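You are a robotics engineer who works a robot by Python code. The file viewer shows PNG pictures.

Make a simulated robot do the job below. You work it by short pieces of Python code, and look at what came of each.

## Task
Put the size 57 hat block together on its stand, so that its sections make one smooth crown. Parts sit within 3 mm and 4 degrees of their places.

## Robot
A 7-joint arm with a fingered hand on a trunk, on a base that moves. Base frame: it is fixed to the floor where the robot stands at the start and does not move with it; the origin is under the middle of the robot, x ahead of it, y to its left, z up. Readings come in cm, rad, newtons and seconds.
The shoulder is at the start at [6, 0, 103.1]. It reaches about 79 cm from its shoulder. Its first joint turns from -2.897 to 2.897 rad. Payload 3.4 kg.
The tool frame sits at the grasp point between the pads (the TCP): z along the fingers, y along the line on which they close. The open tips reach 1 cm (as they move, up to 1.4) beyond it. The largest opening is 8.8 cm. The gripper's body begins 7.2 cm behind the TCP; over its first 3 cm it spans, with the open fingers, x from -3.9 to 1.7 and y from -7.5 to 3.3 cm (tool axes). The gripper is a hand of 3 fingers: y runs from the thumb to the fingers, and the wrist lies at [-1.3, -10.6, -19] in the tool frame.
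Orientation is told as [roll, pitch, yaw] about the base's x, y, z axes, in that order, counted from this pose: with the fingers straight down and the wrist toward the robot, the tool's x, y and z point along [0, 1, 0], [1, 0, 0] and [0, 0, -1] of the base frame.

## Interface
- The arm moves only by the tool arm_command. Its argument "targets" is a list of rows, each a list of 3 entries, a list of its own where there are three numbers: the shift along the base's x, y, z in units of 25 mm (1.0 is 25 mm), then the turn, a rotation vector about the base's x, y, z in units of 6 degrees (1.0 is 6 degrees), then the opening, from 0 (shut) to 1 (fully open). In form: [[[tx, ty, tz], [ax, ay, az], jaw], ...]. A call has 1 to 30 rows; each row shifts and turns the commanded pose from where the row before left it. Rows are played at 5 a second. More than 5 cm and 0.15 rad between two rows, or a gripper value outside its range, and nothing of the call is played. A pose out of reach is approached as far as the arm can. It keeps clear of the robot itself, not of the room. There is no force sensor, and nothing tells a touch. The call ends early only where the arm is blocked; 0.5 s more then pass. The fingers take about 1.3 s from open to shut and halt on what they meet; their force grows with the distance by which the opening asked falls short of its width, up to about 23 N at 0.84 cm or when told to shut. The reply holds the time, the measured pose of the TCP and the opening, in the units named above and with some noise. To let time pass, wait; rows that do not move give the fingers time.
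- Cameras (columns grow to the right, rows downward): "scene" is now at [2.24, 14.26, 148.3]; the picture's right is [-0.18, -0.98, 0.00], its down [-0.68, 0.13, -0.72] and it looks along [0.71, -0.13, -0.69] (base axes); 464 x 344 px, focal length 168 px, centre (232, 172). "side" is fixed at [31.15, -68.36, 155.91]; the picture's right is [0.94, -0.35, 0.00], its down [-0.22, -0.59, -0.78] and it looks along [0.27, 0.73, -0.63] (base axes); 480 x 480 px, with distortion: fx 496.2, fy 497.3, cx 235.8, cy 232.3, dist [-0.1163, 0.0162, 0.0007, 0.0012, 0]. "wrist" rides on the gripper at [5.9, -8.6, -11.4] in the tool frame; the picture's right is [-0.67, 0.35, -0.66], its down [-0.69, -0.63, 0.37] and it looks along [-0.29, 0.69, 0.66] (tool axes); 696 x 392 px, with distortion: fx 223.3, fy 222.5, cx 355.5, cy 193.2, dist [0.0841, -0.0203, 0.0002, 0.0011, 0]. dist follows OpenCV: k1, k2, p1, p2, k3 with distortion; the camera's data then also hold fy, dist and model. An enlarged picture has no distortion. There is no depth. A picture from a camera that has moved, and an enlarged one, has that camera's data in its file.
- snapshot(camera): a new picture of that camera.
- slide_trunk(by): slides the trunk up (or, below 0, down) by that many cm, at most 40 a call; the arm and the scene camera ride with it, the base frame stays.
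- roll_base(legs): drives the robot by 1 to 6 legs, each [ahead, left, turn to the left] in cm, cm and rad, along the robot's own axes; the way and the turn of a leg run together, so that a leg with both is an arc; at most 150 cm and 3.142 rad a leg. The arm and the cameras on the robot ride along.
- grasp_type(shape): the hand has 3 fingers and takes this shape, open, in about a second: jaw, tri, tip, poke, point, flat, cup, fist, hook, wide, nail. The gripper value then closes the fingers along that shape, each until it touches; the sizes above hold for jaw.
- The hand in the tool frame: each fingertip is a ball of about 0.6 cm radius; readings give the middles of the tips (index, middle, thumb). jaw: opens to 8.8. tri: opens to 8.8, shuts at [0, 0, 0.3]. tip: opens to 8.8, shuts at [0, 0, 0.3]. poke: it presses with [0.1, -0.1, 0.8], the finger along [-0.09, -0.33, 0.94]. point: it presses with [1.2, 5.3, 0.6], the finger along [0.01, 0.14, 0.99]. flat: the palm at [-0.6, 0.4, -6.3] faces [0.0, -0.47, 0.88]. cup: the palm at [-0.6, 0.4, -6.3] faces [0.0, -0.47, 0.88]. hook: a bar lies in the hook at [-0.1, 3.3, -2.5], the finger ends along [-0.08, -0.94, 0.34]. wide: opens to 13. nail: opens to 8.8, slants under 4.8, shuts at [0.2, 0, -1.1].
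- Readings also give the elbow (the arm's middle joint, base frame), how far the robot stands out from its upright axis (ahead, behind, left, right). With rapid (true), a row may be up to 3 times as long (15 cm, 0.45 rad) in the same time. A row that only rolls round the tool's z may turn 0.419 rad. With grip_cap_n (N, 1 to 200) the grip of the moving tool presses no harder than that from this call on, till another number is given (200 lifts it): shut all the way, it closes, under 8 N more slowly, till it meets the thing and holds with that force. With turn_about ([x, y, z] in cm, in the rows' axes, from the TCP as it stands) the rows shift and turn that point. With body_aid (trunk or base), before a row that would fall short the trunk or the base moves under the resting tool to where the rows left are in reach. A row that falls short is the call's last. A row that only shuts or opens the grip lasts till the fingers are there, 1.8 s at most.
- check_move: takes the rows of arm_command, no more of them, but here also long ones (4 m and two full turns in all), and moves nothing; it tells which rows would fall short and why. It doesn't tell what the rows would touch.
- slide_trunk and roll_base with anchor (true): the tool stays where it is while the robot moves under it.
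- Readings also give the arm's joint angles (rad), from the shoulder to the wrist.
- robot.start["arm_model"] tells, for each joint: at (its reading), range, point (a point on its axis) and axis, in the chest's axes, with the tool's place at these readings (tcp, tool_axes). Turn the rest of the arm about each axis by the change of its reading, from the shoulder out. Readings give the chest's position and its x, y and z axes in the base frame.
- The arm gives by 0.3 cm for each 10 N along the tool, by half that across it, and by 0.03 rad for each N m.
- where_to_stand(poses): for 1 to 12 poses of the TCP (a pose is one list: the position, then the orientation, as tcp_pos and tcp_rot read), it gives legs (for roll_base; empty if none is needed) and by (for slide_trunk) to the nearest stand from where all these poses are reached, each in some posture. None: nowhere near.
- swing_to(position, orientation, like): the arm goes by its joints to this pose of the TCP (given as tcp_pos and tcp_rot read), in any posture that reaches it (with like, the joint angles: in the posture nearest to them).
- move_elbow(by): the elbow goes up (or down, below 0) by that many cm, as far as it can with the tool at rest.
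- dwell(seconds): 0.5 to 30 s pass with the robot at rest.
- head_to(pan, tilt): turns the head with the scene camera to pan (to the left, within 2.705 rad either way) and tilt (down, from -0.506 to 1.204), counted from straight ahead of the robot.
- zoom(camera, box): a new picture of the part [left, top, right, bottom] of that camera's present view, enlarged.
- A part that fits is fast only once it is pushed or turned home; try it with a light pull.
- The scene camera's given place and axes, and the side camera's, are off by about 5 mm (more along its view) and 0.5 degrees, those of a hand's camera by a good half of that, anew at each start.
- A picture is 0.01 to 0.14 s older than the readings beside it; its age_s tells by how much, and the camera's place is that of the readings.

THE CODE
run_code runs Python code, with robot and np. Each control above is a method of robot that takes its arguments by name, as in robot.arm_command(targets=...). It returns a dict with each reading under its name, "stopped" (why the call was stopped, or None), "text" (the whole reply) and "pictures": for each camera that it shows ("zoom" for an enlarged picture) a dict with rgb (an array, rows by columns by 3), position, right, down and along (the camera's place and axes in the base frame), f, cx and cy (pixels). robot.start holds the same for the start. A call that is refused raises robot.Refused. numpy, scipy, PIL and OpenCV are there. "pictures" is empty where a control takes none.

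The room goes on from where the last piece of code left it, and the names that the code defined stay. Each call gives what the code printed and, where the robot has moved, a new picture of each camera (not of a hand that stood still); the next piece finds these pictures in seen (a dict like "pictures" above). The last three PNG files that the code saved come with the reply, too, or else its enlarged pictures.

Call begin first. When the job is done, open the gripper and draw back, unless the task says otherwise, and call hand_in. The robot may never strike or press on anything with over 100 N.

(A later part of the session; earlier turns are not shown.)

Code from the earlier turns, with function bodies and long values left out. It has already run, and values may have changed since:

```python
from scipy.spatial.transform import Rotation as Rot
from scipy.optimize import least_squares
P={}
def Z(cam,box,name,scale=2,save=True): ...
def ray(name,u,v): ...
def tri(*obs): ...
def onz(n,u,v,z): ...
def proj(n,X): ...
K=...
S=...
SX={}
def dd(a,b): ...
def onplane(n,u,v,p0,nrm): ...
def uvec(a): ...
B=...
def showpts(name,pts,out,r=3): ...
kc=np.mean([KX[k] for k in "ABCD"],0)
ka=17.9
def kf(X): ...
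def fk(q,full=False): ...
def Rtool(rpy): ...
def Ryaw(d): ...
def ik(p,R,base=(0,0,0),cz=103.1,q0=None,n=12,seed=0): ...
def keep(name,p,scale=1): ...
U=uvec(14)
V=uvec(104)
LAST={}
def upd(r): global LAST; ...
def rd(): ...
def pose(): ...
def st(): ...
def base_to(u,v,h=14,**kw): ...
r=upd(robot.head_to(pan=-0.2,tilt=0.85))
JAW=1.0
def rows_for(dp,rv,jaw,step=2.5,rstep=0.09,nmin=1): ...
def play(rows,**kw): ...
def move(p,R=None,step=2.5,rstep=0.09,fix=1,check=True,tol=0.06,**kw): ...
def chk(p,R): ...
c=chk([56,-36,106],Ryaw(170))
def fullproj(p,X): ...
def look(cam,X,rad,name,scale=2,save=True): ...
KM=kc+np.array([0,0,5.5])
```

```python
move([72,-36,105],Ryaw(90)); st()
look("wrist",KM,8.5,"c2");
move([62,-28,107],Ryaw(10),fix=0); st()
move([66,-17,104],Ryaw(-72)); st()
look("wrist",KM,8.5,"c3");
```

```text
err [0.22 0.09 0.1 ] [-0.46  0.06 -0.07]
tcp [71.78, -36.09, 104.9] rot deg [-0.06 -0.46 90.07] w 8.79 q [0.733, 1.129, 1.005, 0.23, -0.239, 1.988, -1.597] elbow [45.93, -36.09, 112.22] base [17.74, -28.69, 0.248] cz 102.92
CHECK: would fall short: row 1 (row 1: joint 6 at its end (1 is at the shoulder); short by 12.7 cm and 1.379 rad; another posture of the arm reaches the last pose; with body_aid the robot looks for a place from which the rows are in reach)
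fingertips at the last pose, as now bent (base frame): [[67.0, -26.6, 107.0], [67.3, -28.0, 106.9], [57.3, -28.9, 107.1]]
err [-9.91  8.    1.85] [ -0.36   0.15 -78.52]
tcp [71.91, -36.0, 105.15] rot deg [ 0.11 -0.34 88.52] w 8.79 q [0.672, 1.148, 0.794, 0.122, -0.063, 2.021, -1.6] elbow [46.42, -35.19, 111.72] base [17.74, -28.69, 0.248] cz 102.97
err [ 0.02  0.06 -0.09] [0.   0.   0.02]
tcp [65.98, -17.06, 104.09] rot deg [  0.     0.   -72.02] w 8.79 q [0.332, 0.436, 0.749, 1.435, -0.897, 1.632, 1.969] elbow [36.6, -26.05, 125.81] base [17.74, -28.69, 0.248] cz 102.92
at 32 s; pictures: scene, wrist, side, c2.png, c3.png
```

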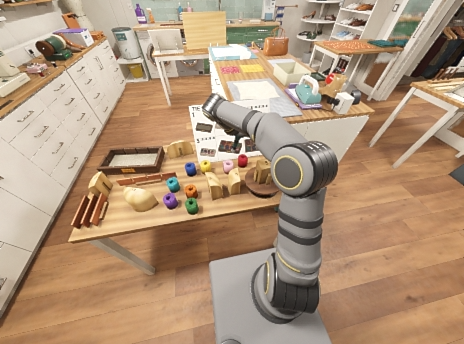

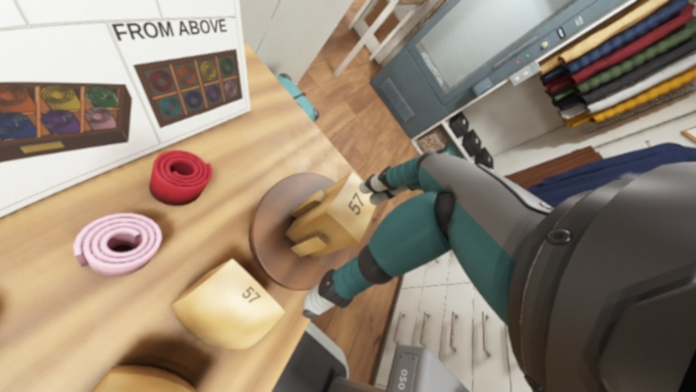

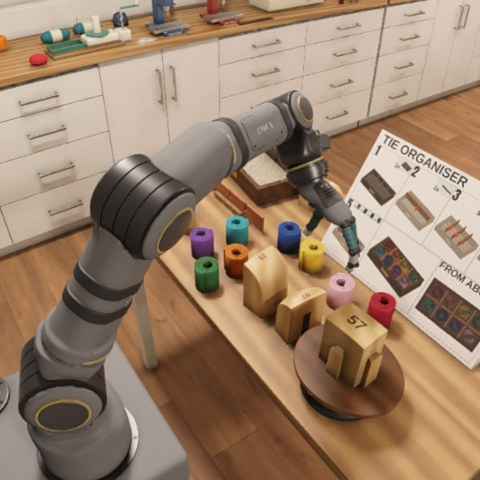

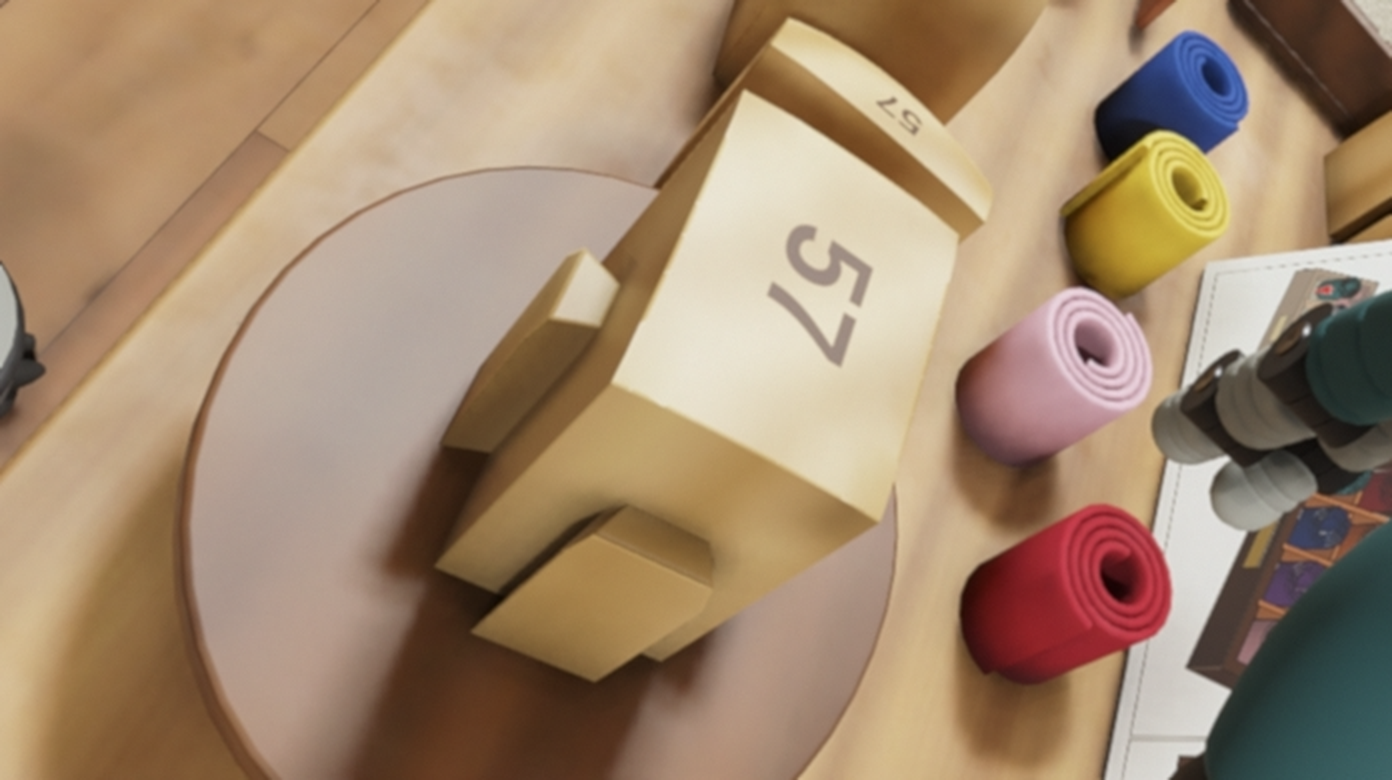

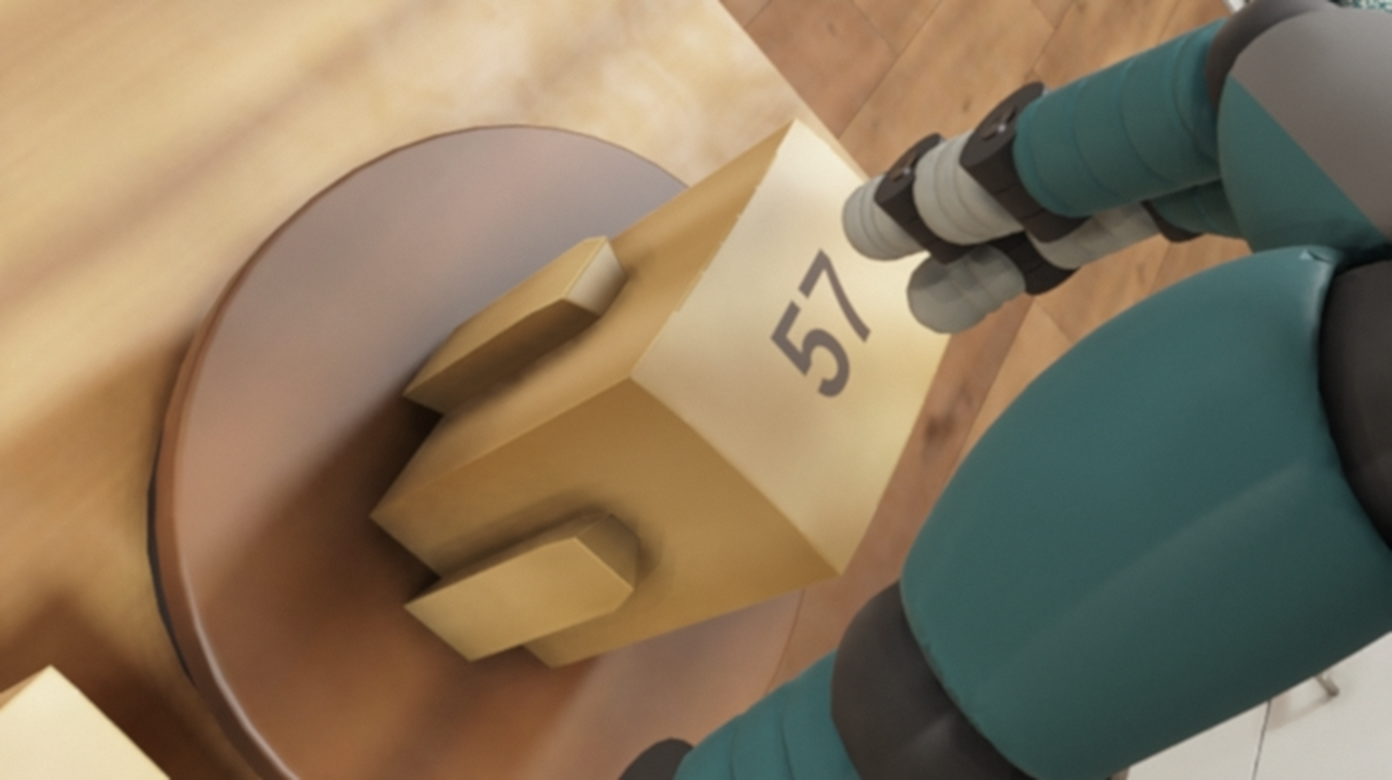

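```python
CAL={"wrist":np.zeros(6),"scene":np.zeros(6),"side":np.zeros(6)}
def campose(n,cal=None):
    p=P[n]; c=(cal or CAL)[p["cam"]]
    Rc=np.stack([p["right"],p["down"],p["along"]],1); u_,s_,vt=np.linalg.svd(Rc); Rc=u_@vt
    return np.array(p["position"],float)+Rc@c[:3], Rc@Rot.from_rotvec(c[3:]).as_matrix()
def proj(n,X,cal=None):
    p=P[n]; s=p["scale"]; o,Rc=campose(n,cal); Y=(np.atleast_2d(X)-o)@Rc
    return np.stack([(Y[:,0]/Y[:,2]*p["f"]+p["cx"]+0.5)*s-0.5,(Y[:,1]/Y[:,2]*p["f"]+p["cy"]+0.5)*s-0.5],1)
def ray(n,u,v):
    p=P[n]; s=p["scale"]; o,Rc=campose(n)
    d=Rc@np.array([((u+0.5)/s-0.5-p["cx"])/p["f"],((v+0.5)/s-0.5-p["cy"])/p["f"],1]); return o,d/np.linalg.norm(d)
def keypts(d):
    a,b,h,t,ws,wf,wb=d
    return {"A":(-a,b,h),"B":(-a,-b,h),"C":(a,-b,h),"D":(a,b,h),"A0":(-a,b,0),"B0":(-a,-b,0),"C0":(a,-b,0),"D0":(a,b,0),
     "tA0":(-a-t,ws,0),"tB0":(-a-t,-ws,0),"rD0":(a+t,ws,0),"rC0":(a+t,-ws,0),"fB0":(-wf,-b-t,0),"fC0":(wf,-b-t,0),"bA0":(-wb,b+t,0),"bD0":(wb,b+t,0)}
OBS={"c1":dict(A=(567,158),B=(917,487),C=(1019,338),D=(724,35),A0=(369,449),B0=(668,690),tA0=(450,571),tB0=(540,642),bA0=(377,368)),
"c2":dict(A=(745,90),B=(612,384),C=(880,523),D=(960,239),B0=(436,567),C0=(661,661),fB0=(471,632),fC0=(596,682),tB0=(441,444)),
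"c3":dict(D=(631,378),A=(839,575),C=(797,119),D0=(370,517),A0=(552,667),bD0=(404,606),bA0=(470,661),rD0=(403,394)),
"c1s":dict(A=(380,337),B=(683,270),C=(587,116),D=(297,178),A0=(332,589),B0=(607,527),tA0=(444,600),tB0=(526,581),bA0=(269,546),bD0=(241,491))}
for i,n in enumerate(["k_side","k_scene","k_wrist"]): OBS[n]={k:v[i] for k,v in K.items() if k!="tAtop"}
OBS["k_side"].update(fB0=(562,883),fC0=(673,794))
FREE=[[("s1_side",)+v[0],("s1_scene",)+v[1],("s1_wrist",)+v[2]] for v in S.values()]+[[("b_side",)+v[0],("b_scene",)+v[1],("b_wrist",)+v[2]] for v in B.values()]
def bundle():
    global KP,KD,CAL,kc,ka
    F0=np.array([tri(*f)[0] for f in FREE]).ravel()
    x0=np.r_[kc,np.radians(ka),2.76,3.97,10.03,1.1,1.17,1.45,0.97,CAL["wrist"],CAL["scene"],CAL["side"],F0]
    def un(x): return {"wrist":x[11:17],"scene":x[17:23],"side":x[23:29]}
    def f(x,vb=False):
        cal=un(x); kp=keypts(x[4:11]); Rk=Rot.from_euler("z",x[3]).as_matrix(); res=[]
        for n,o in OBS.items():
            X=np.array([kp[k] for k in o])@Rk.T+x[:3]; dist=np.linalg.norm(x[:3]-P[n]["position"])
            e=(proj(n,X,cal)-np.array(list(o.values())))*dist/P[n]["f"]/P[n]["scale"]
            if vb: print(n,"rms cm %.3f"%np.sqrt((e**2).mean()),"mean",e.mean(0).round(3))
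            res.append(e.ravel()/(0.02+0.0004*dist))
        for i,fo in enumerate(FREE):
            X=x[29+3*i:32+3*i]
            for n,u,v in fo:
                dist=np.linalg.norm(X-P[n]["position"]); res.append((proj(n,X,cal)[0]-(u,v))*dist/P[n]["f"]/P[n]["scale"]/(0.02+0.0005*dist))
        for c,s in [("wrist",.6),("scene",1),("side",1)]: res+= [cal[c][:3]/(0.5*s),cal[c][3:]/(0.009*s)]
        return np.concatenate(res)
    r=least_squares(f,x0,x_scale="jac"); x=r.x; f(x,True)
    CAL=un(x); kc=x[:3].copy(); ka=np.degrees(x[3]); KD=x[4:11]
    sd=np.sqrt(np.diag(np.linalg.inv(r.jac.T@r.jac)))
    print("key",kc,ka,"sd",sd[:3].round(3),"dims",KD); 
    for c in CAL: print(c,CAL[c][:3],np.degrees(CAL[c][3:]))
    print("chi",np.sqrt((r.fun**2).mean()))
    return x[29:].reshape(-1,3)
FX=bundle(); print(FX)
```

```text
c1 rms cm 0.081 mean [-0.1  -0.01]
c2 rms cm 0.059 mean [0.04 0.02]
c3 rms cm 0.051 mean [ 0.03 -0.05]
c1s rms cm 0.044 mean [-0.01 -0.02]
k_side rms cm 0.035 mean [ 0. -0.]
k_scene rms cm 0.061 mean [ 0.   -0.01]
k_wrist rms cm 0.064 mean [0.02 0.06]
key [ 66.49 -27.18  86.71] 18.997280520446274 sd [0.01 0.01 0.23] dims [ 2.77  3.98 10.04  1.09  1.17  1.49  0.97]
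wrist [ 0.03 -0.26 -1.03] [ 0.21  0.13 -0.94]
scene [ 0.33 -0.46  0.55] [-0.13 -0.32 -0.63]
side [ 0.57 -0.55  0.64] [-0.25 -0.4  -0.5 ]
chi 1.1909379535478175
[[ 61.03 -15.8   90.46]
 [ 68.83 -14.35  90.52]
 [ 61.03 -15.94  80.58]
 [ 60.26 -11.79  80.44]
 [ 56.72  -3.5   91.78]
 [ 63.88  -0.17  91.74]
 [ 56.66  -3.63  80.59]
 [ 58.88  -8.33  80.53]
 [ 82.24  24.28  80.29]
 [ 85.    18.61  80.29]
 [ 85.53  17.42  80.24]
 [ 84.91  18.63  87.01]
 [ 85.46  17.47  87.  ]]
at 32 s; pictures: none, as the robot has not moved
```

```python
def pnp(n,cal=None,dims=None,vb=True):
    kp=keypts(KD if dims is None else dims); o=OBS[n]; L=np.array([kp[k] for k in o]); dist=np.linalg.norm(kc-P[n]["position"])
    def f(x): return ((proj(n,Rot.from_rotvec([x[4],x[5],0]).apply(Rot.from_euler("z",x[3]).apply(L))+x[:3],cal)-np.array(list(o.values())))*dist/P[n]["f"]/P[n]["scale"]).ravel()
    r=least_squares(f,np.r_[kc,np.radians(ka),0,0]); 
    if vb: print(n,r.x[:3],np.degrees(r.x[3:]),"rms %.3f"%np.sqrt((r.fun**2).mean()), "cam",P[n]["position"])
    return r.x
Z0={c:np.zeros(6) for c in CAL}
for n in OBS: pnp(n,Z0)
for n in ["c1","c2","c3"]:
    p=P[n]; print(p["R"].T@(p["position"]-p["tcp"]), p["R"].T@p["along"],p["f"],p["cx"],p["cy"],p["age_s"])
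```

```text
c1 [ 67.24 -27.52  85.98] [17.94  0.22 -0.28] rms 0.021 cam [ 45.5  -34.4  114.29]
c2 [ 66.83 -26.65  85.91] [17.9  -0.23  0.15] rms 0.028 cam [ 66.04 -44.64 116.15]
c3 [ 66.26 -27.64  85.87] [18.05 -0.01 -0.41] rms 0.022 cam [ 69.01  -7.01 115.27]
c1s [ 65.65 -27.3   86.97] [18.2  -0.17 -0.08] rms 0.035 cam [ 15.62 -14.46 147.58]
k_side [ 66.11 -27.79  86.73] [18.05 -0.27  0.28] rms 0.021 cam [ 31.15 -68.36 155.91]
k_scene [ 65.55 -27.31  86.73] [17.64 -0.14  0.28] rms 0.045 cam [  2.24  14.26 148.3 ]
k_wrist [ 67.06 -27.61  85.77] [18.13  0.2  -0.39] rms 0.032 cam [ 23.52 -17.25 135.06]
[  5.82  -8.5  -11.33] [-0.29  0.69  0.66] 728.9 545.8 357.4 0.113
[  5.74  -8.45 -11.32] [-0.28  0.69  0.66] 645.0 565.1 230.1 0.097
[  5.98  -8.62 -11.18] [-0.28  0.69  0.66] 714.4 409.3 128.2 0.111
at 32 s; pictures: none, as the robot has not moved
```

```python
class Abort(Exception): pass
def move(p,R=None,step=2.5,rstep=0.09,fix=1,check=True,tol=0.04,settle=True,**kw):
    p=np.array(p,float); p0,Rc=pose()
    if R is None: R=Rc
    dp=p-p0; rv=Rot.from_matrix(R@Rc.T).as_rotvec()
    if check:
        c=robot.check_move(targets=[[list(map(float,dp/2.5)),list(map(float,np.degrees(rv)/6)),float(JAW)]])
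        if "every row is in reach" not in c["text"]: raise Abort(c["text"])
    r=play(rows_for(dp,rv,JAW,step,rstep),**kw)
    if r.get("stopped"): raise Abort(r["text"])
    if settle or fix: rd()
    for k in range(fix):
        p0,Rc=pose(); dp=p-p0; rv=Rot.from_matrix(R@Rc.T).as_rotvec()
        if np.linalg.norm(dp)<tol and np.linalg.norm(rv)<0.003: break
        if np.linalg.norm(dp)>1.0 or np.linalg.norm(rv)>0.06: raise Abort("far off %s %s"%(dp,rv))
        print("  fix",dp,np.degrees(rv))
        r=play(rows_for(dp,rv,JAW),**kw); rd()
    p0,Rc=pose(); print("err",p-p0,np.degrees(Rot.from_matrix(R@Rc.T).as_rotvec()))
    return r
st(); rd(); st()
move([64,-18,103],Ryaw(-72)); q=look("wrist",KM,8.5,"c4"); print(q["R"].T@(q["position"]-q["tcp"]))
move([56,-36,103],Ryaw(14)); q=look("wrist",KM,8.5,"c5"); print(q["R"].T@(q["position"]-q["tcp"]))
move([66,-38,106],Ryaw(40)@Rot.from_euler("x",25,degrees=True).as_matrix()); st(); q=look("wrist",KM,8.5,"c6"); print(q["R"].T@(q["position"]-q["tcp"]))
```

```text
tcp [65.98, -17.06, 104.09] rot deg [  0.     0.   -72.02] w 8.79 q [0.332, 0.436, 0.749, 1.435, -0.897, 1.632, 1.969] elbow [36.6, -26.05, 125.81] base [17.74, -28.69, 0.248] cz 102.92
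tcp [65.99, -17.06, 104.1] rot deg [  0.     0.   -72.02] w 8.79 q [0.332, 0.436, 0.749, 1.435, -0.897, 1.632, 1.969] elbow [36.6, -26.05, 125.81] base [17.74, -28.69, 0.248] cz 102.92
  fix [ 0.04 -0.06 -0.02] [0.   0.   0.02]
err [ 0.04 -0.06 -0.02] [0.   0.   0.02]
[  6.03  -8.66 -11.16]
  fix [-0.17  0.22  0.13] [ 0.18  0.22 -0.21]
err [ 0.06 -0.09 -0.07] [ 0.11 -0.21  0.31]
[  5.91  -8.49 -11.3 ]
  fix [ 0.07  0.03 -0.04] [-0.4  -0.17 -0.03]
err [-0.05  0.05 -0.01] [ 0.12  0.35 -0.14]
tcp [66.05, -38.05, 106.01] rot deg [-0.34 24.81 39.99] w 8.79 q [0.18, 0.428, -0.517, 1.229, 0.396, 1.442, -1.133] elbow [36.76, -28.16, 125.3] base [17.74, -28.69, 0.248] cz 102.92
[  5.97  -8.49 -11.32]
at 43 s; pictures: scene, wrist, side, c4.png, c5.png, c6.png
```

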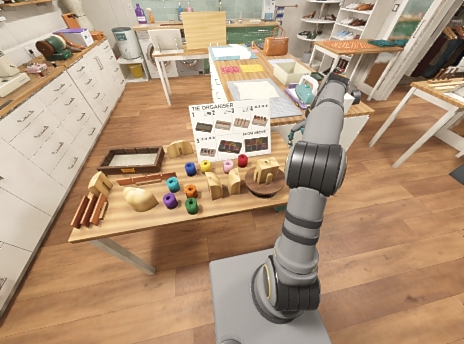

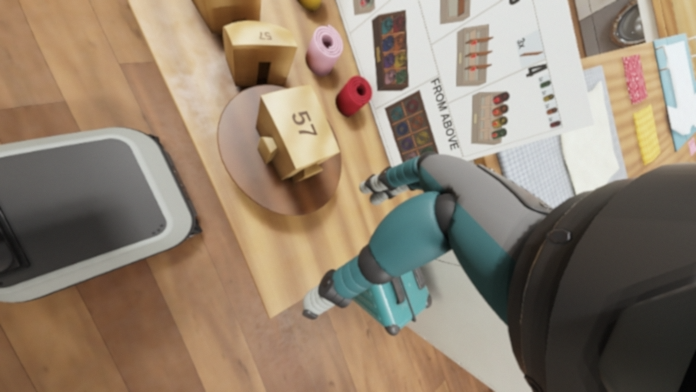

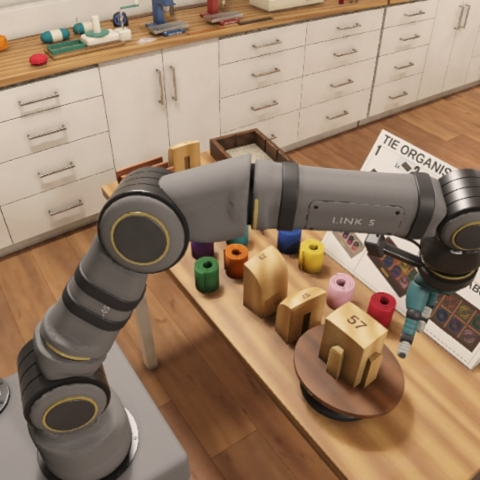

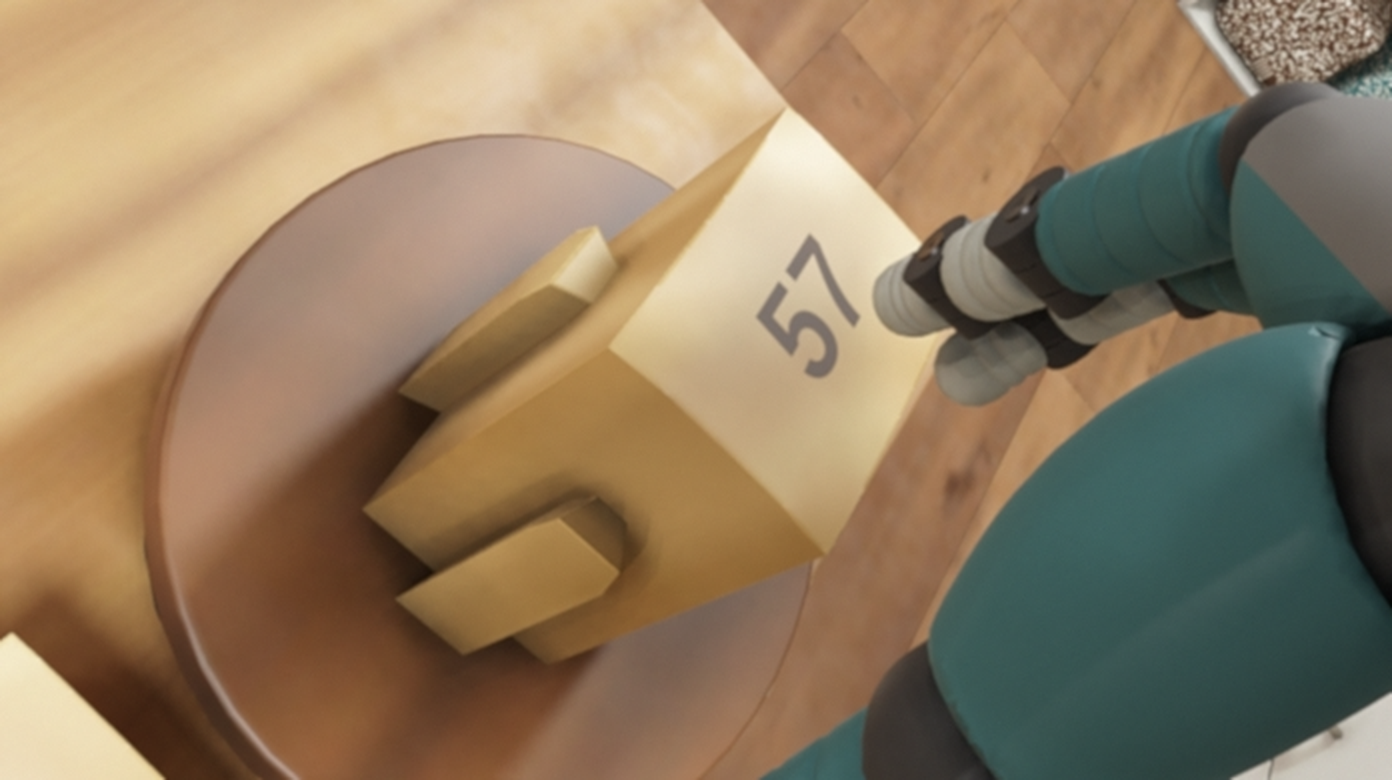

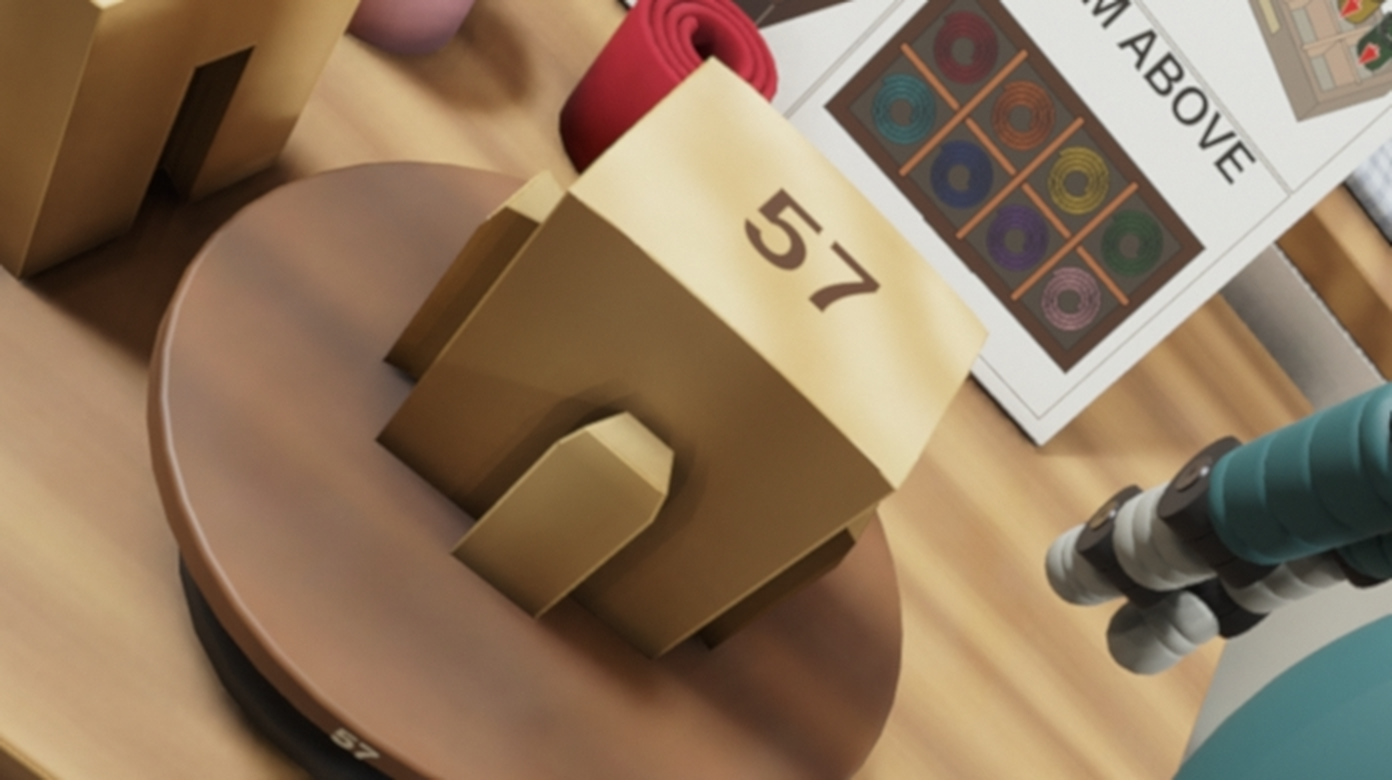

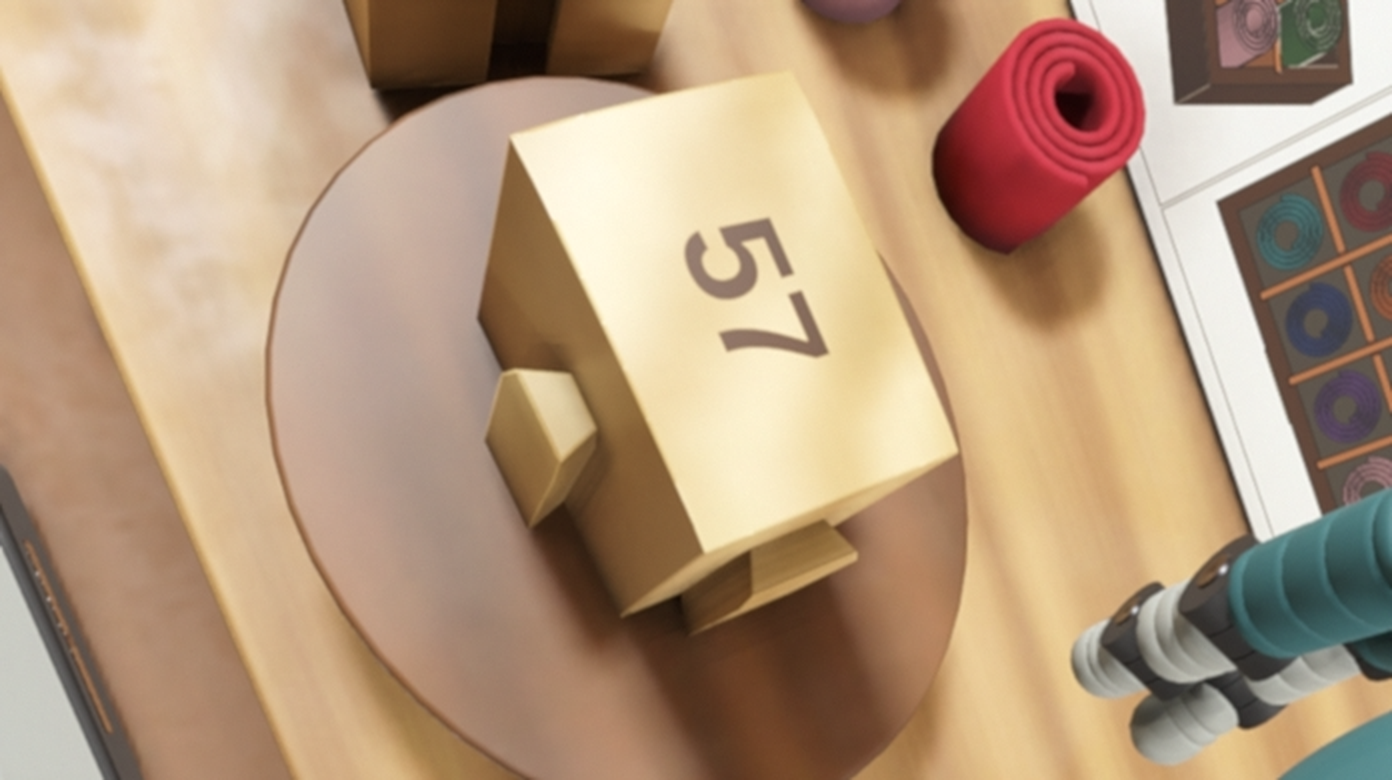

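```python
OBS["c4"]=dict(D=(610,347),A=(827,554),C=(787,107),D0=(362,510),A0=(549,663),bD0=(395,600),bA0=(465,655),rD0=(397,391))
OBS["c5"]=dict(A=(568,191),B=(893,490),C=(989,334),D=(713,57),A0=(375,440),B0=(654,659),tA0=(452,552),tB0=(537,617),bA0=(383,359))
OBS["c6"]=dict(A=(511,136),B=(704,553),C=(958,453),D=(791,71),A0=(477,317),B0=(621,617),tA0=(486,440),tB0=(531,527),fB0=(691,634))
for n in ["c1","c2","c3","c4","c5","c6"]: pnp(n,Z0)
OBS_all=dict(OBS); FREE_all=FREE
OBS={n:OBS_all[n] for n in ["c1","c2","c3","c4","c5","c6","c1s","k_side"]}; FREE=[]
FX=bundle()
for n in OBS: pnp(n)
OBS=OBS_all
for n in ["k_scene","k_wrist"]: pnp(n)
```

```text
c1 [ 67.24 -27.52  85.98] [17.94  0.22 -0.28] rms 0.021 cam [ 45.5  -34.4  114.29]
c2 [ 66.83 -26.65  85.91] [17.9  -0.23  0.15] rms 0.028 cam [ 66.04 -44.64 116.15]
c3 [ 66.26 -27.64  85.87] [18.05 -0.01 -0.41] rms 0.022 cam [ 69.01  -7.01 115.27]
c4 [ 66.48 -27.53  85.98] [18.38  0.07 -0.49] rms 0.025 cam [ 67.02  -7.84 114.18]
c5 [ 67.04 -27.37  85.98] [17.97  0.28 -0.36] rms 0.028 cam [ 46.33 -32.16 114.4 ]
c6 [ 66.91 -27.13  85.78] [18.07  0.24 -0.22] rms 0.035 cam [ 59.89 -35.33 119.82]
c1 rms cm 0.142 mean [-0.17 -0.1 ]
c2 rms cm 0.049 mean [-0.03 -0.03]
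c3 rms cm 0.071 mean [-0.07 -0.05]
c4 rms cm 0.091 mean [0.1  0.07]
c5 rms cm 0.054 mean [ 0.06 -0.02]
c6 rms cm 0.135 mean [0.11 0.14]
c1s rms cm 0.033 mean [-0. -0.]
k_side rms cm 0.021 mean [0. 0.]
key [ 66.52 -27.15  86.54] 19.053443278310873 sd [0.01 0.01 0.04] dims [ 2.77  3.95 10.01  1.1   1.17  1.47  0.99]
wrist [ 0.28  0.01 -0.61] [ 0.56 -0.55 -0.95]
scene [ 0.5  -0.21  0.83] [ 0.03 -0.44 -0.46]
side [0.43 0.21 0.62] [ 0.2  -0.33 -0.63]
chi 2.3671748048081787
c1 [ 66.6  -27.28  86.55] [19.12  0.06 -0.16] rms 0.025 cam [ 45.5  -34.4  114.29]
c2 [ 66.55 -27.16  86.48] [19.1  -0.44  0.01] rms 0.026 cam [ 66.04 -44.64 116.15]
c3 [ 66.46 -27.23  86.45] [19.2   0.18 -0.23] rms 0.027 cam [ 69.01  -7.01 115.27]
c4 [ 66.66 -27.08  86.54] [19.53  0.25 -0.3 ] rms 0.021 cam [ 67.02  -7.84 114.18]
c5 [ 66.46 -27.14  86.56] [19.13  0.13 -0.24] rms 0.025 cam [ 46.33 -32.16 114.4 ]
c6 [ 66.43 -26.99  86.53] [19.2   0.42  0.18] rms 0.032 cam [ 59.89 -35.33 119.82]
c1s [ 66.41 -27.14  86.69] [18.75 -0.19 -0.2 ] rms 0.028 cam [ 15.62 -14.46 147.58]
k_side [ 66.47 -27.24  86.67] [18.75 -0.07 -0.12] rms 0.015 cam [ 31.15 -68.36 155.91]
k_scene [ 66.56 -27.18  86.51] [18.11 -0.27  0.12] rms 0.045 cam [  2.24  14.26 148.3 ]
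k_wrist [ 66.6 -26.8  86.3] [19.18  0.02 -0.25] rms 0.033 cam [ 23.52 -17.25 135.06]
at 43 s; pictures: none, as the robot has not moved
```

```python
KD=np.array([2.77,3.98,10.04,1.1,1.17,1.48,0.98])
def bundle2():
    global CAL,kc,ka
    names=list(OBS); kp=keypts(KD)
    x0=np.r_[kc,np.radians(18),np.zeros(18),np.zeros(6*len(names))]
    def un(x): return {"wrist":x[4:10],"scene":x[10:16],"side":x[16:22]}
    def f(x):
        cal=un(x); Rk=Rot.from_euler("z",x[3]).as_matrix(); res=[]
        for i,n in enumerate(names):
            o=OBS[n]; nu=x[22+6*i:28+6*i]
            X=Rot.from_rotvec(nu[3:]).apply(np.array([kp[k] for k in o])@Rk.T)+x[:3]+nu[:3]; dist=np.linalg.norm(x[:3]-P[n]["position"])
            e=(proj(n,X,cal)-np.array(list(o.values())))*dist/P[n]["f"]/P[n]["scale"]
            res.append(e.ravel()/0.03); s=0.05 if P[n]["cam"]=="side" else 1
            res+= [nu[:3]/(0.15*s),nu[3:]/(0.003*s)]
        for c,s in [("wrist",.6),("scene",1),("side",1)]: res+= [cal[c][:3]/(np.array([.35,.35,.6])*s),cal[c][3:]/(0.007*s)]
        return np.concatenate(res)
    r=least_squares(f,x0,x_scale="jac"); x=r.x
    CAL=un(x); kc=x[:3].copy(); ka=np.degrees(x[3])
    print("key",kc,ka)
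    for c in CAL: print(c,CAL[c][:3],np.degrees(CAL[c][3:]))
    print("chi",np.sqrt((r.fun**2).mean()))
bundle2()
for n in OBS: pnp(n)
for k,v in S.items():
    X,e=tri(*[(n,)+uv for n,uv in zip(["s1_side","s1_scene","s1_wrist"],v)]); SX[k]=X; print(k,X,e)
print(dd(SX["top_near"],SX["top_far"]))
```

```text
key [ 66.53 -27.13  86.4 ] 18.22184983814143
wrist [-0.03 -0.19 -0.75] [-0.05 -0.07 -0.31]
scene [ 0.15 -0.12  0.74] [ 0.12 -0.29 -0.09]
side [0.06 0.2  0.6 ] [ 0.26 -0.   -0.21]
chi 0.8903095648037637
c1 [ 66.7  -27.29  86.43] [18.1  -0.02 -0.18] rms 0.019 cam [ 45.5  -34.4  114.29]
c2 [ 66.5  -27.13  86.37] [18.08 -0.38 -0.05] rms 0.029 cam [ 66.04 -44.64 116.15]
c3 [ 66.43 -27.12  86.36] [18.24  0.09 -0.18] rms 0.019 cam [ 69.01  -7.01 115.27]
c1s [ 66.47 -27.05  86.49] [18.43 -0.02 -0.19] rms 0.034 cam [ 15.62 -14.46 147.58]
k_side [ 66.52 -27.13  86.4 ] [18.19 -0.06  0.04] rms 0.019 cam [ 31.15 -68.36 155.91]
k_scene [ 66.53 -27.19  86.35] [17.91 -0.03  0.11] rms 0.046 cam [  2.24  14.26 148.3 ]
k_wrist [ 66.57 -27.26  86.18] [18.33  0.03 -0.24] rms 0.032 cam [ 23.52 -17.25 135.06]
c4 [ 66.65 -27.    86.46] [18.57  0.16 -0.26] rms 0.021 cam [ 67.02  -7.84 114.18]
c5 [ 66.51 -27.15  86.44] [18.14  0.05 -0.27] rms 0.028 cam [ 46.33 -32.16 114.4 ]
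c6 [ 66.48 -27.    86.38] [18.31  0.07 -0.16] rms 0.034 cam [ 59.89 -35.33 119.82]
top_near [ 61.08 -15.75  90.24] [0.08, 0.06, 0.13]
top_far [ 68.91 -14.37  90.3 ] [0.09, 0.04, 0.13]
bot_in_near [ 61.09 -15.81  80.35] [0.1, 0.05, 0.13]
bot_out_near [ 60.36 -11.66  80.25] [0.1, 0.05, 0.14]
62top_near [56.88 -3.42 91.64] [0.1, 0.05, 0.14]
62top_far [64.09 -0.15 91.62] [0.15, 0.04, 0.14]
62bot_in [56.84 -3.49 80.46] [0.06, 0.1, 0.16]
62bot_out [59.02 -8.19 80.37] [0.06, 0.1, 0.15]
(np.float64(7.95), np.float64(10.0))
at 43 s; pictures: none, as the robot has not moved
```

```python
TZ=80.3
s1c=(SX["top_near"]+SX["top_far"])/2; s1c[2]=TZ; s1a=10.0
g1=s1c+2.1*uvec(s1a+90)+[0,0,7.5]; print(g1)
move([63,-22,106],Ryaw(10),fix=0)
move(g1+[0,0,12],Ryaw(s1a),fix=0)
r=upd(robot.grasp_type(shape="wide")); print(r["gripper_width"],r["fingertips"])
def jaw(v,n=1,**kw):
    global JAW; JAW=float(v)
    r=play([[[0,0,0],[0,0,0],JAW]]*n,**kw); rd(); print("jaw",v,"w",LAST["gripper_width"],LAST["fingertips"]); return r
for v in [0.6,0.42,0.7,0.82]: jaw(v)
st()
look("wrist",s1c+[0,2,5],8.5,"g1");
```

```text
[ 64.63 -12.99  87.8 ]
err [ 0.18 -0.23  0.07] [-0.24 -0.28 -0.14]
err [-0.16  0.02  0.2 ] [-0.12  0.04  0.26]
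12.85 [[0.49, 6.98, -1.21], [-0.9, 6.91, -0.91], [-0.14, -7.07, -1.16]]
jaw 0.6 w 7.89 [[0.46, 4.5, 0.44], [-0.9, 4.55, 0.44], [0.0, -4.59, 0.31]]
jaw 0.42 w 5.47 [[0.53, 3.33, 0.26], [-0.83, 3.36, 0.37], [0.02, -3.4, 0.35]]
jaw 0.7 w 8.86 [[0.54, 5.15, 0.19], [-0.89, 5.12, 0.26], [-0.02, -5.24, 0.14]]
jaw 0.82 w 10.64 [[0.53, 5.96, -0.18], [-0.88, 5.94, -0.22], [-0.03, -5.97, -0.4]]
tcp [64.8, -13.02, 99.6] rot deg [ 0.11 -0.06  9.74] w 10.64 q [-0.202, 0.014, -0.112, 2.0, -0.206, 0.497, 0.318] elbow [27.1, -25.74, 128.89] base [17.74, -28.69, 0.248] cz 102.92
at 57 s; pictures: scene, wrist, side, g1.png
```

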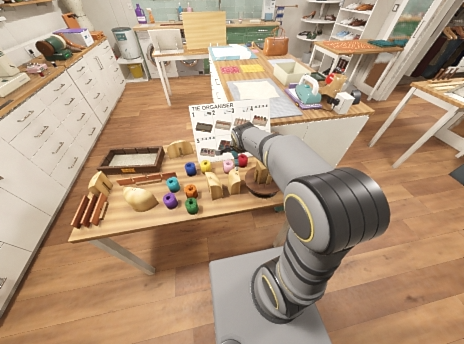

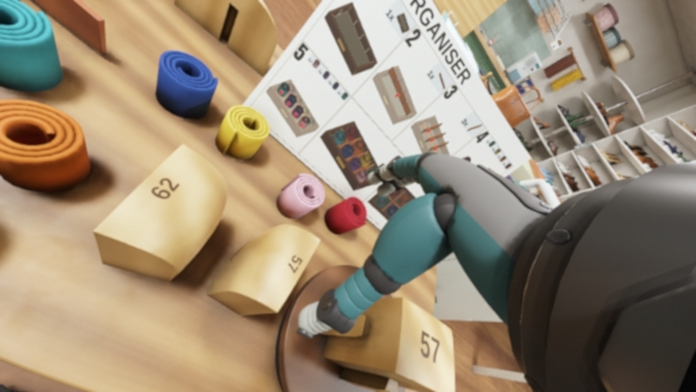

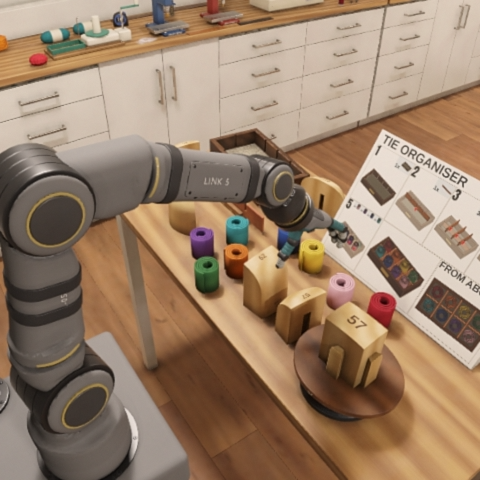

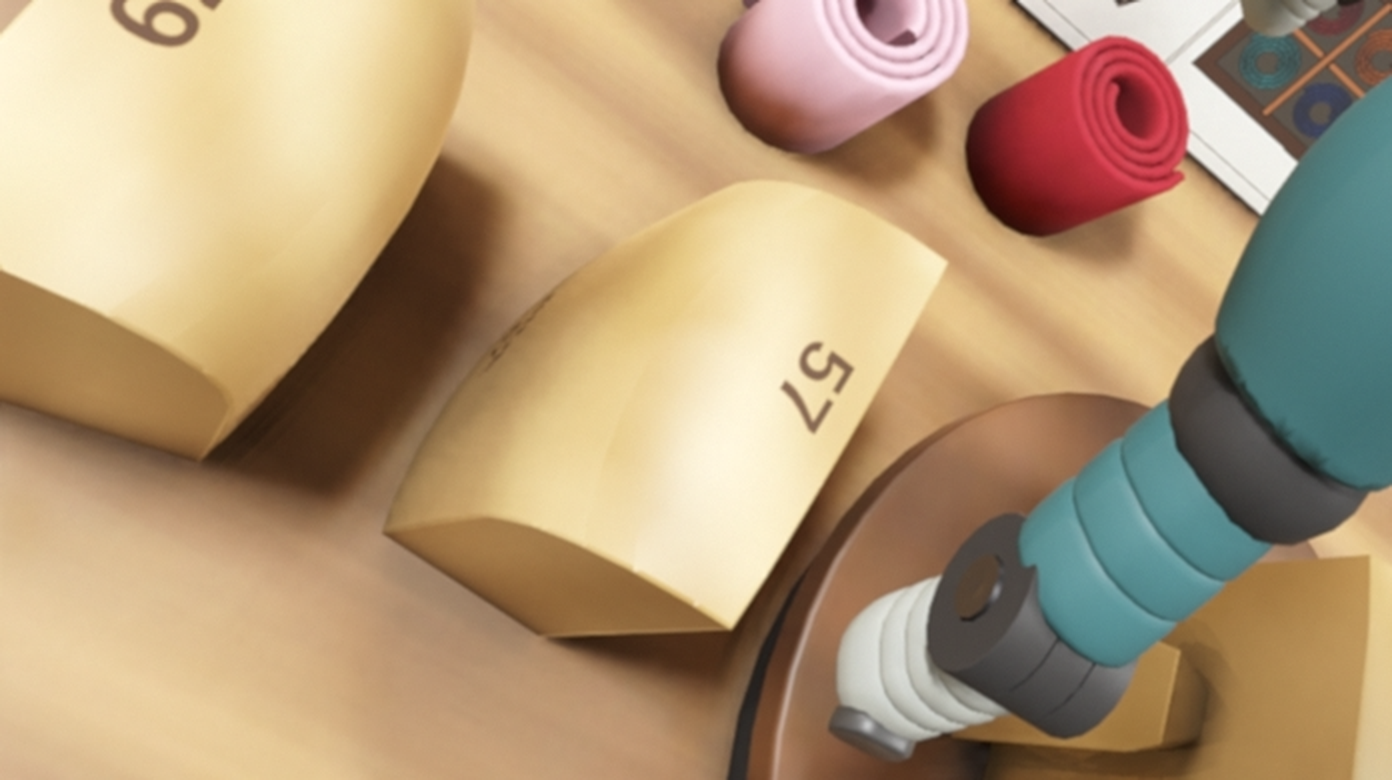

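```python
w=3.975
SM={"T+":(0,w,10.02),"T-":(0,-w,10.02),"I+":(0,w,0),"I-":(0,-w,0),"O+":(4.22,w,0),"O-":(4.22,-w,0),"G+":(0,.845,0),"G-":(0,-.845,0),"Gt+":(0,.845,6.7),"Gt-":(0,-.845,6.7)}
def fit(model,obs,p0,yaw0,tilt=True,zfix=None,vb=True):
    def T(x): return x[:3],(Rot.from_euler("z",x[3])*Rot.from_rotvec([x[4],x[5],0])).as_matrix()
    def f(x):
        p,R=T(x); res=[]
        for n,o in obs.items():
            X=np.array([model[k] for k in o],float)@R.T+p; dist=np.linalg.norm(p-P[n]["position"])
            res.append(((proj(n,X)-np.array(list(o.values())))*dist/P[n]["f"]/P[n]["scale"]).ravel())
        res.append(x[4:6]*(0.01 if tilt else 100))
        if zfix is not None: res.append([(x[2]-zfix)*0.3])
        return np.concatenate(res)
    r=least_squares(f,np.r_[p0,np.radians(yaw0),0,0])
    if vb: print("fit",list(obs),r.x[:3],"yaw,tiltX,tiltY",np.degrees(r.x[3:]),"rms %.3f"%np.sqrt((r.fun**2).mean()))
    return T(r.x)
p,R=fit(SM,{"g1":{"T+":(733,630),"T-":(947,262),"I+":(541,636),"O+":(384,532)}},s1c,100,tilt=False,zfix=TZ)
print(s1c)
move(g1+[0,0,4],Ryaw(s1a),fix=0)
move(g1,Ryaw(s1a),step=1.0); st()
look("wrist",s1c+[0,2,6],8.5,"g2");look("side",s1c+[0,2,8],9,"g2s");
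```

```text
fit ['g1'] [ 64.93 -14.89  80.23] yaw,tiltX,tiltY [100.22  -0.     0.  ] rms 0.023
[ 65.   -15.06  80.3 ]
err [-0.2   0.06 -0.21] [ 0.52  0.03 -0.2 ]
  fix [0.24 0.06 0.07] [-0.35 -0.    0.09]
err [-0.08 -0.01 -0.03] [0.16 0.09 0.09]
tcp [64.71, -12.98, 87.83] rot deg [-0.17 -0.06  9.91] w 10.64 q [-0.332, 0.255, -0.25, 2.147, -0.421, 0.124, 0.585] elbow [31.92, -22.49, 127.23] base [17.74, -28.69, 0.248] cz 102.92
at 62 s; pictures: scene, wrist, side, g2.png, g2s.png
```

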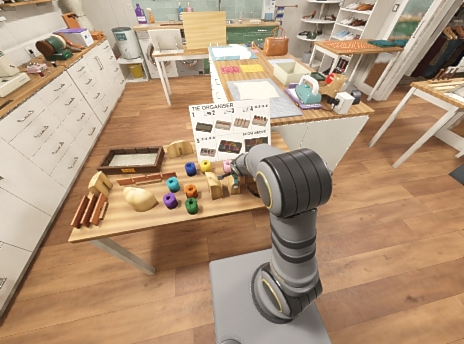

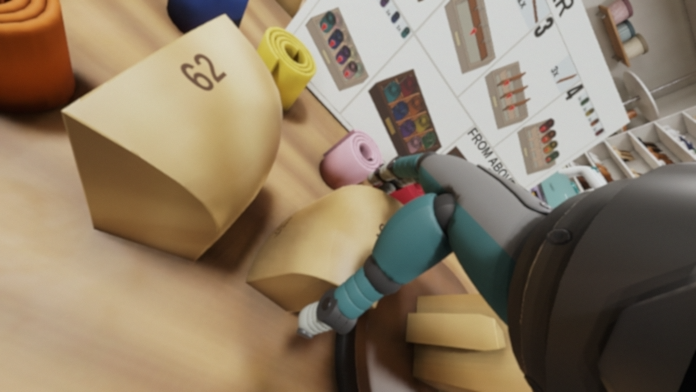

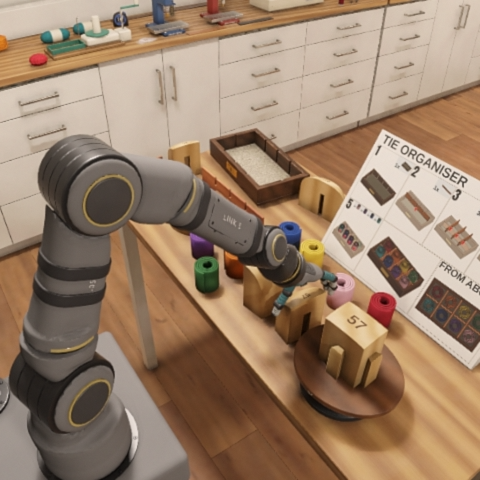

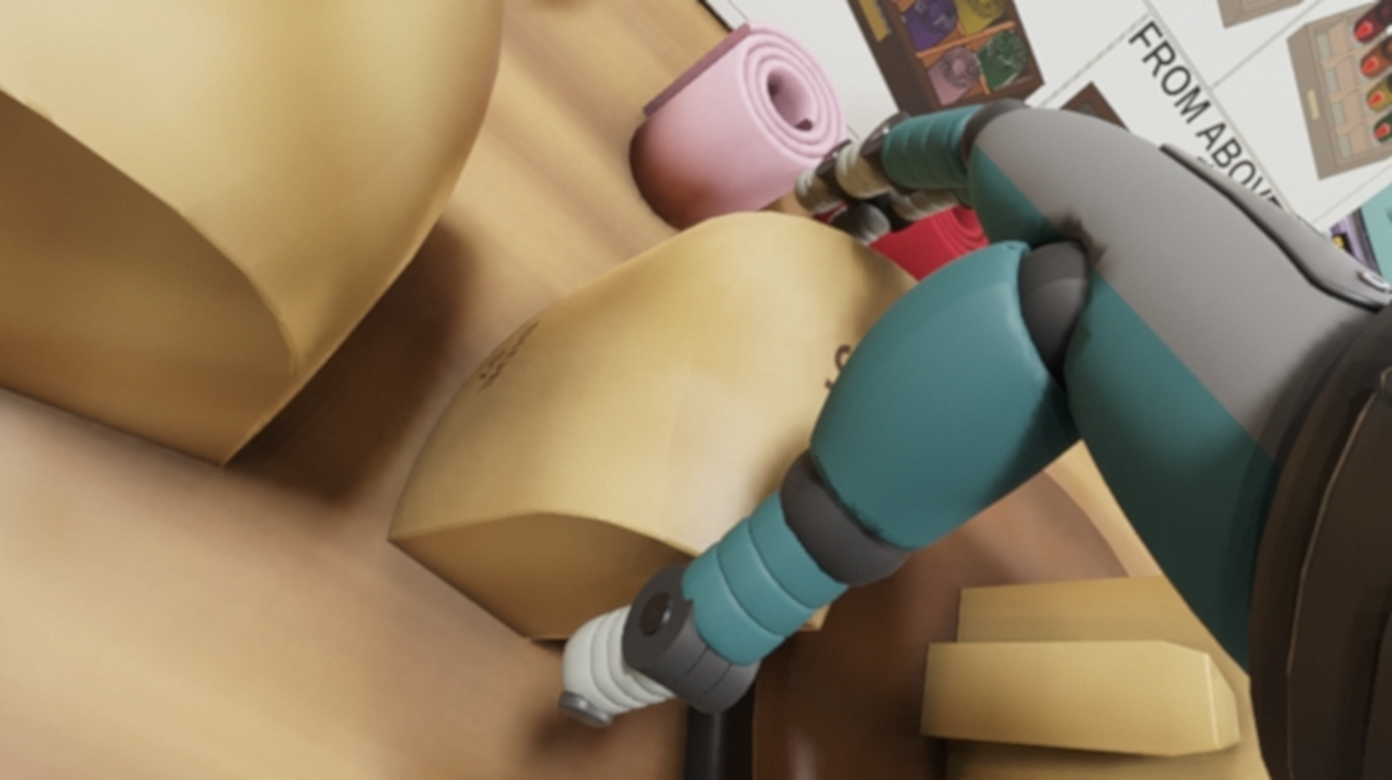

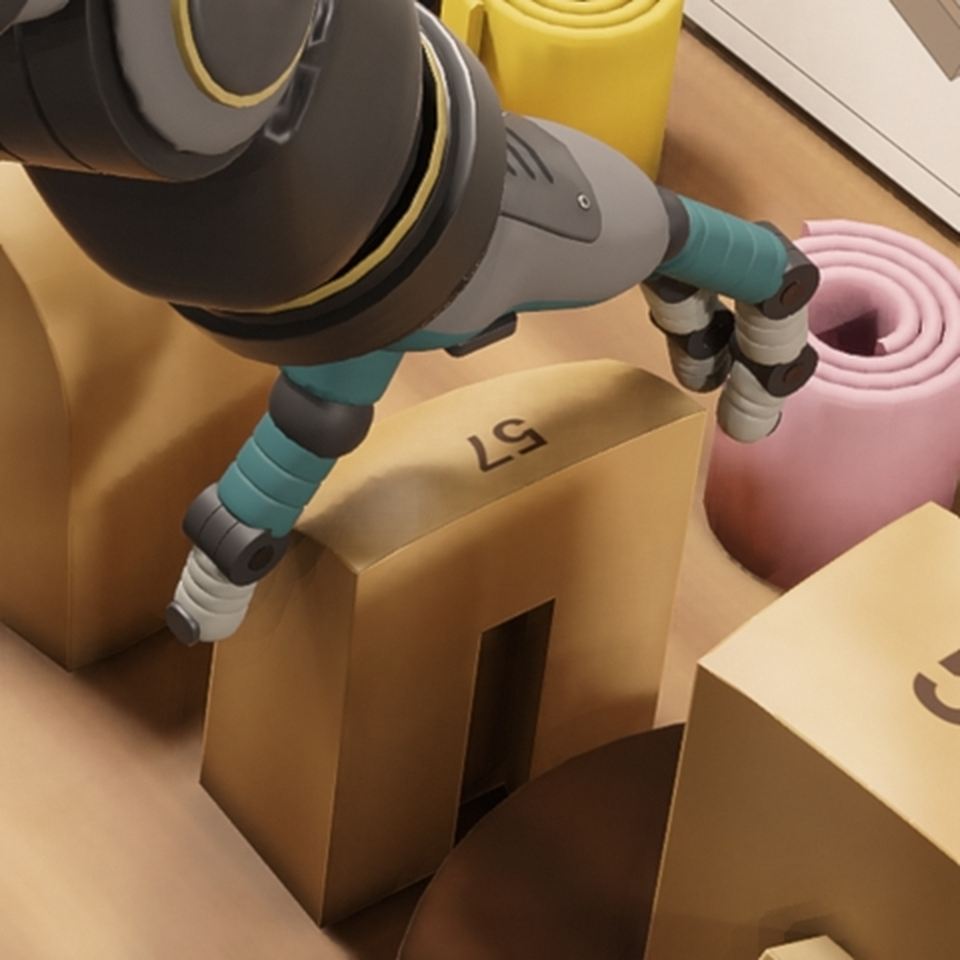

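```python
tp,tR=pose()
def tf(X): return tR.T@(X-tp)
def ontool(n,u,v,x): return tf(onplane(n,u,v,tp+tR[:,0]*x,tR[:,0]))
print("thumb tip",ontool("g2s",213,610,0),ontool("g2",605,665,0))
print("thumb IP",ontool("g2s",260,553,-0.7),ontool("g2",655,612,0.7))
print("thumb MCP",ontool("g2s",322,412,0),ontool("g2",845,520,0))
print("mid tip",ontool("g2s",748,412,-0.9),"DIP",ontool("g2s",795,374,-1.6),"PIP",ontool("g2s",795,297,-1.7),"MCP",ontool("g2s",660,220,-0.9))
print("piece corners",tf(onz("g2s",359,572,TZ+10.02)),tf(onz("g2s",706,411,TZ+10.02)))
print(LAST["fingertips"])
```

```text
thumb tip [ 0.   -5.59 -0.41] [ 0.   -5.64 -0.31]
thumb IP [-0.7  -5.16 -2.36] [ 0.7  -5.28 -2.22]
thumb MCP [-0.   -3.48 -4.5 ] [-0.   -3.7  -4.58]
mid tip [-0.9   6.18 -0.35] DIP [-1.6   6.53 -1.81] PIP [-1.7   6.07 -4.15] MCP [-0.9   3.16 -6.85]
piece corners [-2.07 -3.95 -2.49] [-2.01  3.98 -2.48]
[[0.53, 5.96, -0.18], [-0.88, 5.94, -0.22], [-0.03, -5.97, -0.4]]
at 62 s; pictures: none, as the robot has not moved
```

```python
def Rg(yaw,tilt): return Ryaw(yaw)@Rot.from_euler("x",tilt,degrees=True).as_matrix()
g1=s1c+2.0*uvec(s1a+90)+[0,0,7.9]-0.08*uvec(s1a)
move(g1,Rg(s1a,-10),step=1.0,rstep=0.04); st()
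jaw(0.70)
look("side",s1c+[0,2,8],8,"g3s");
jaw(0.3,grip_cap_n=6); st()
look("side",s1c+[0,2,8],8,"g4s");
```

```text
fix [-0.11 -0.08  0.04] [-0.08 -0.22  0.07]
err [ 0.12  0.05 -0.03] [-0.08 -0.22  0.07]
tcp [64.45, -13.15, 88.23] rot deg [ 0.11 -9.8   9.91] w 10.64 q [-0.998, 0.318, -0.935, 2.293, -0.386, -0.161, 0.679] elbow [28.93, -18.42, 126.94] base [17.74, -28.69, 0.248] cz 102.92
jaw 0.7 w 9.3 [[0.46, 5.07, 0.12], [-0.84, 5.24, 0.24], [-0.02, -5.03, -0.02]]
jaw 0.3 w 7.57 [[0.47, 4.57, 0.3], [-0.9, 4.39, 0.4], [0.02, -4.57, 0.2]]
tcp [64.45, -13.1, 88.37] rot deg [  0.06 -10.26  10.03] w 7.57 q [-1.019, 0.321, -0.955, 2.3, -0.374, -0.171, 0.67] elbow [28.91, -18.2, 127.02] base [17.74, -28.69, 0.248] cz 102.92
at 69 s; pictures: scene, wrist, side, g3s.png, g4s.png
```

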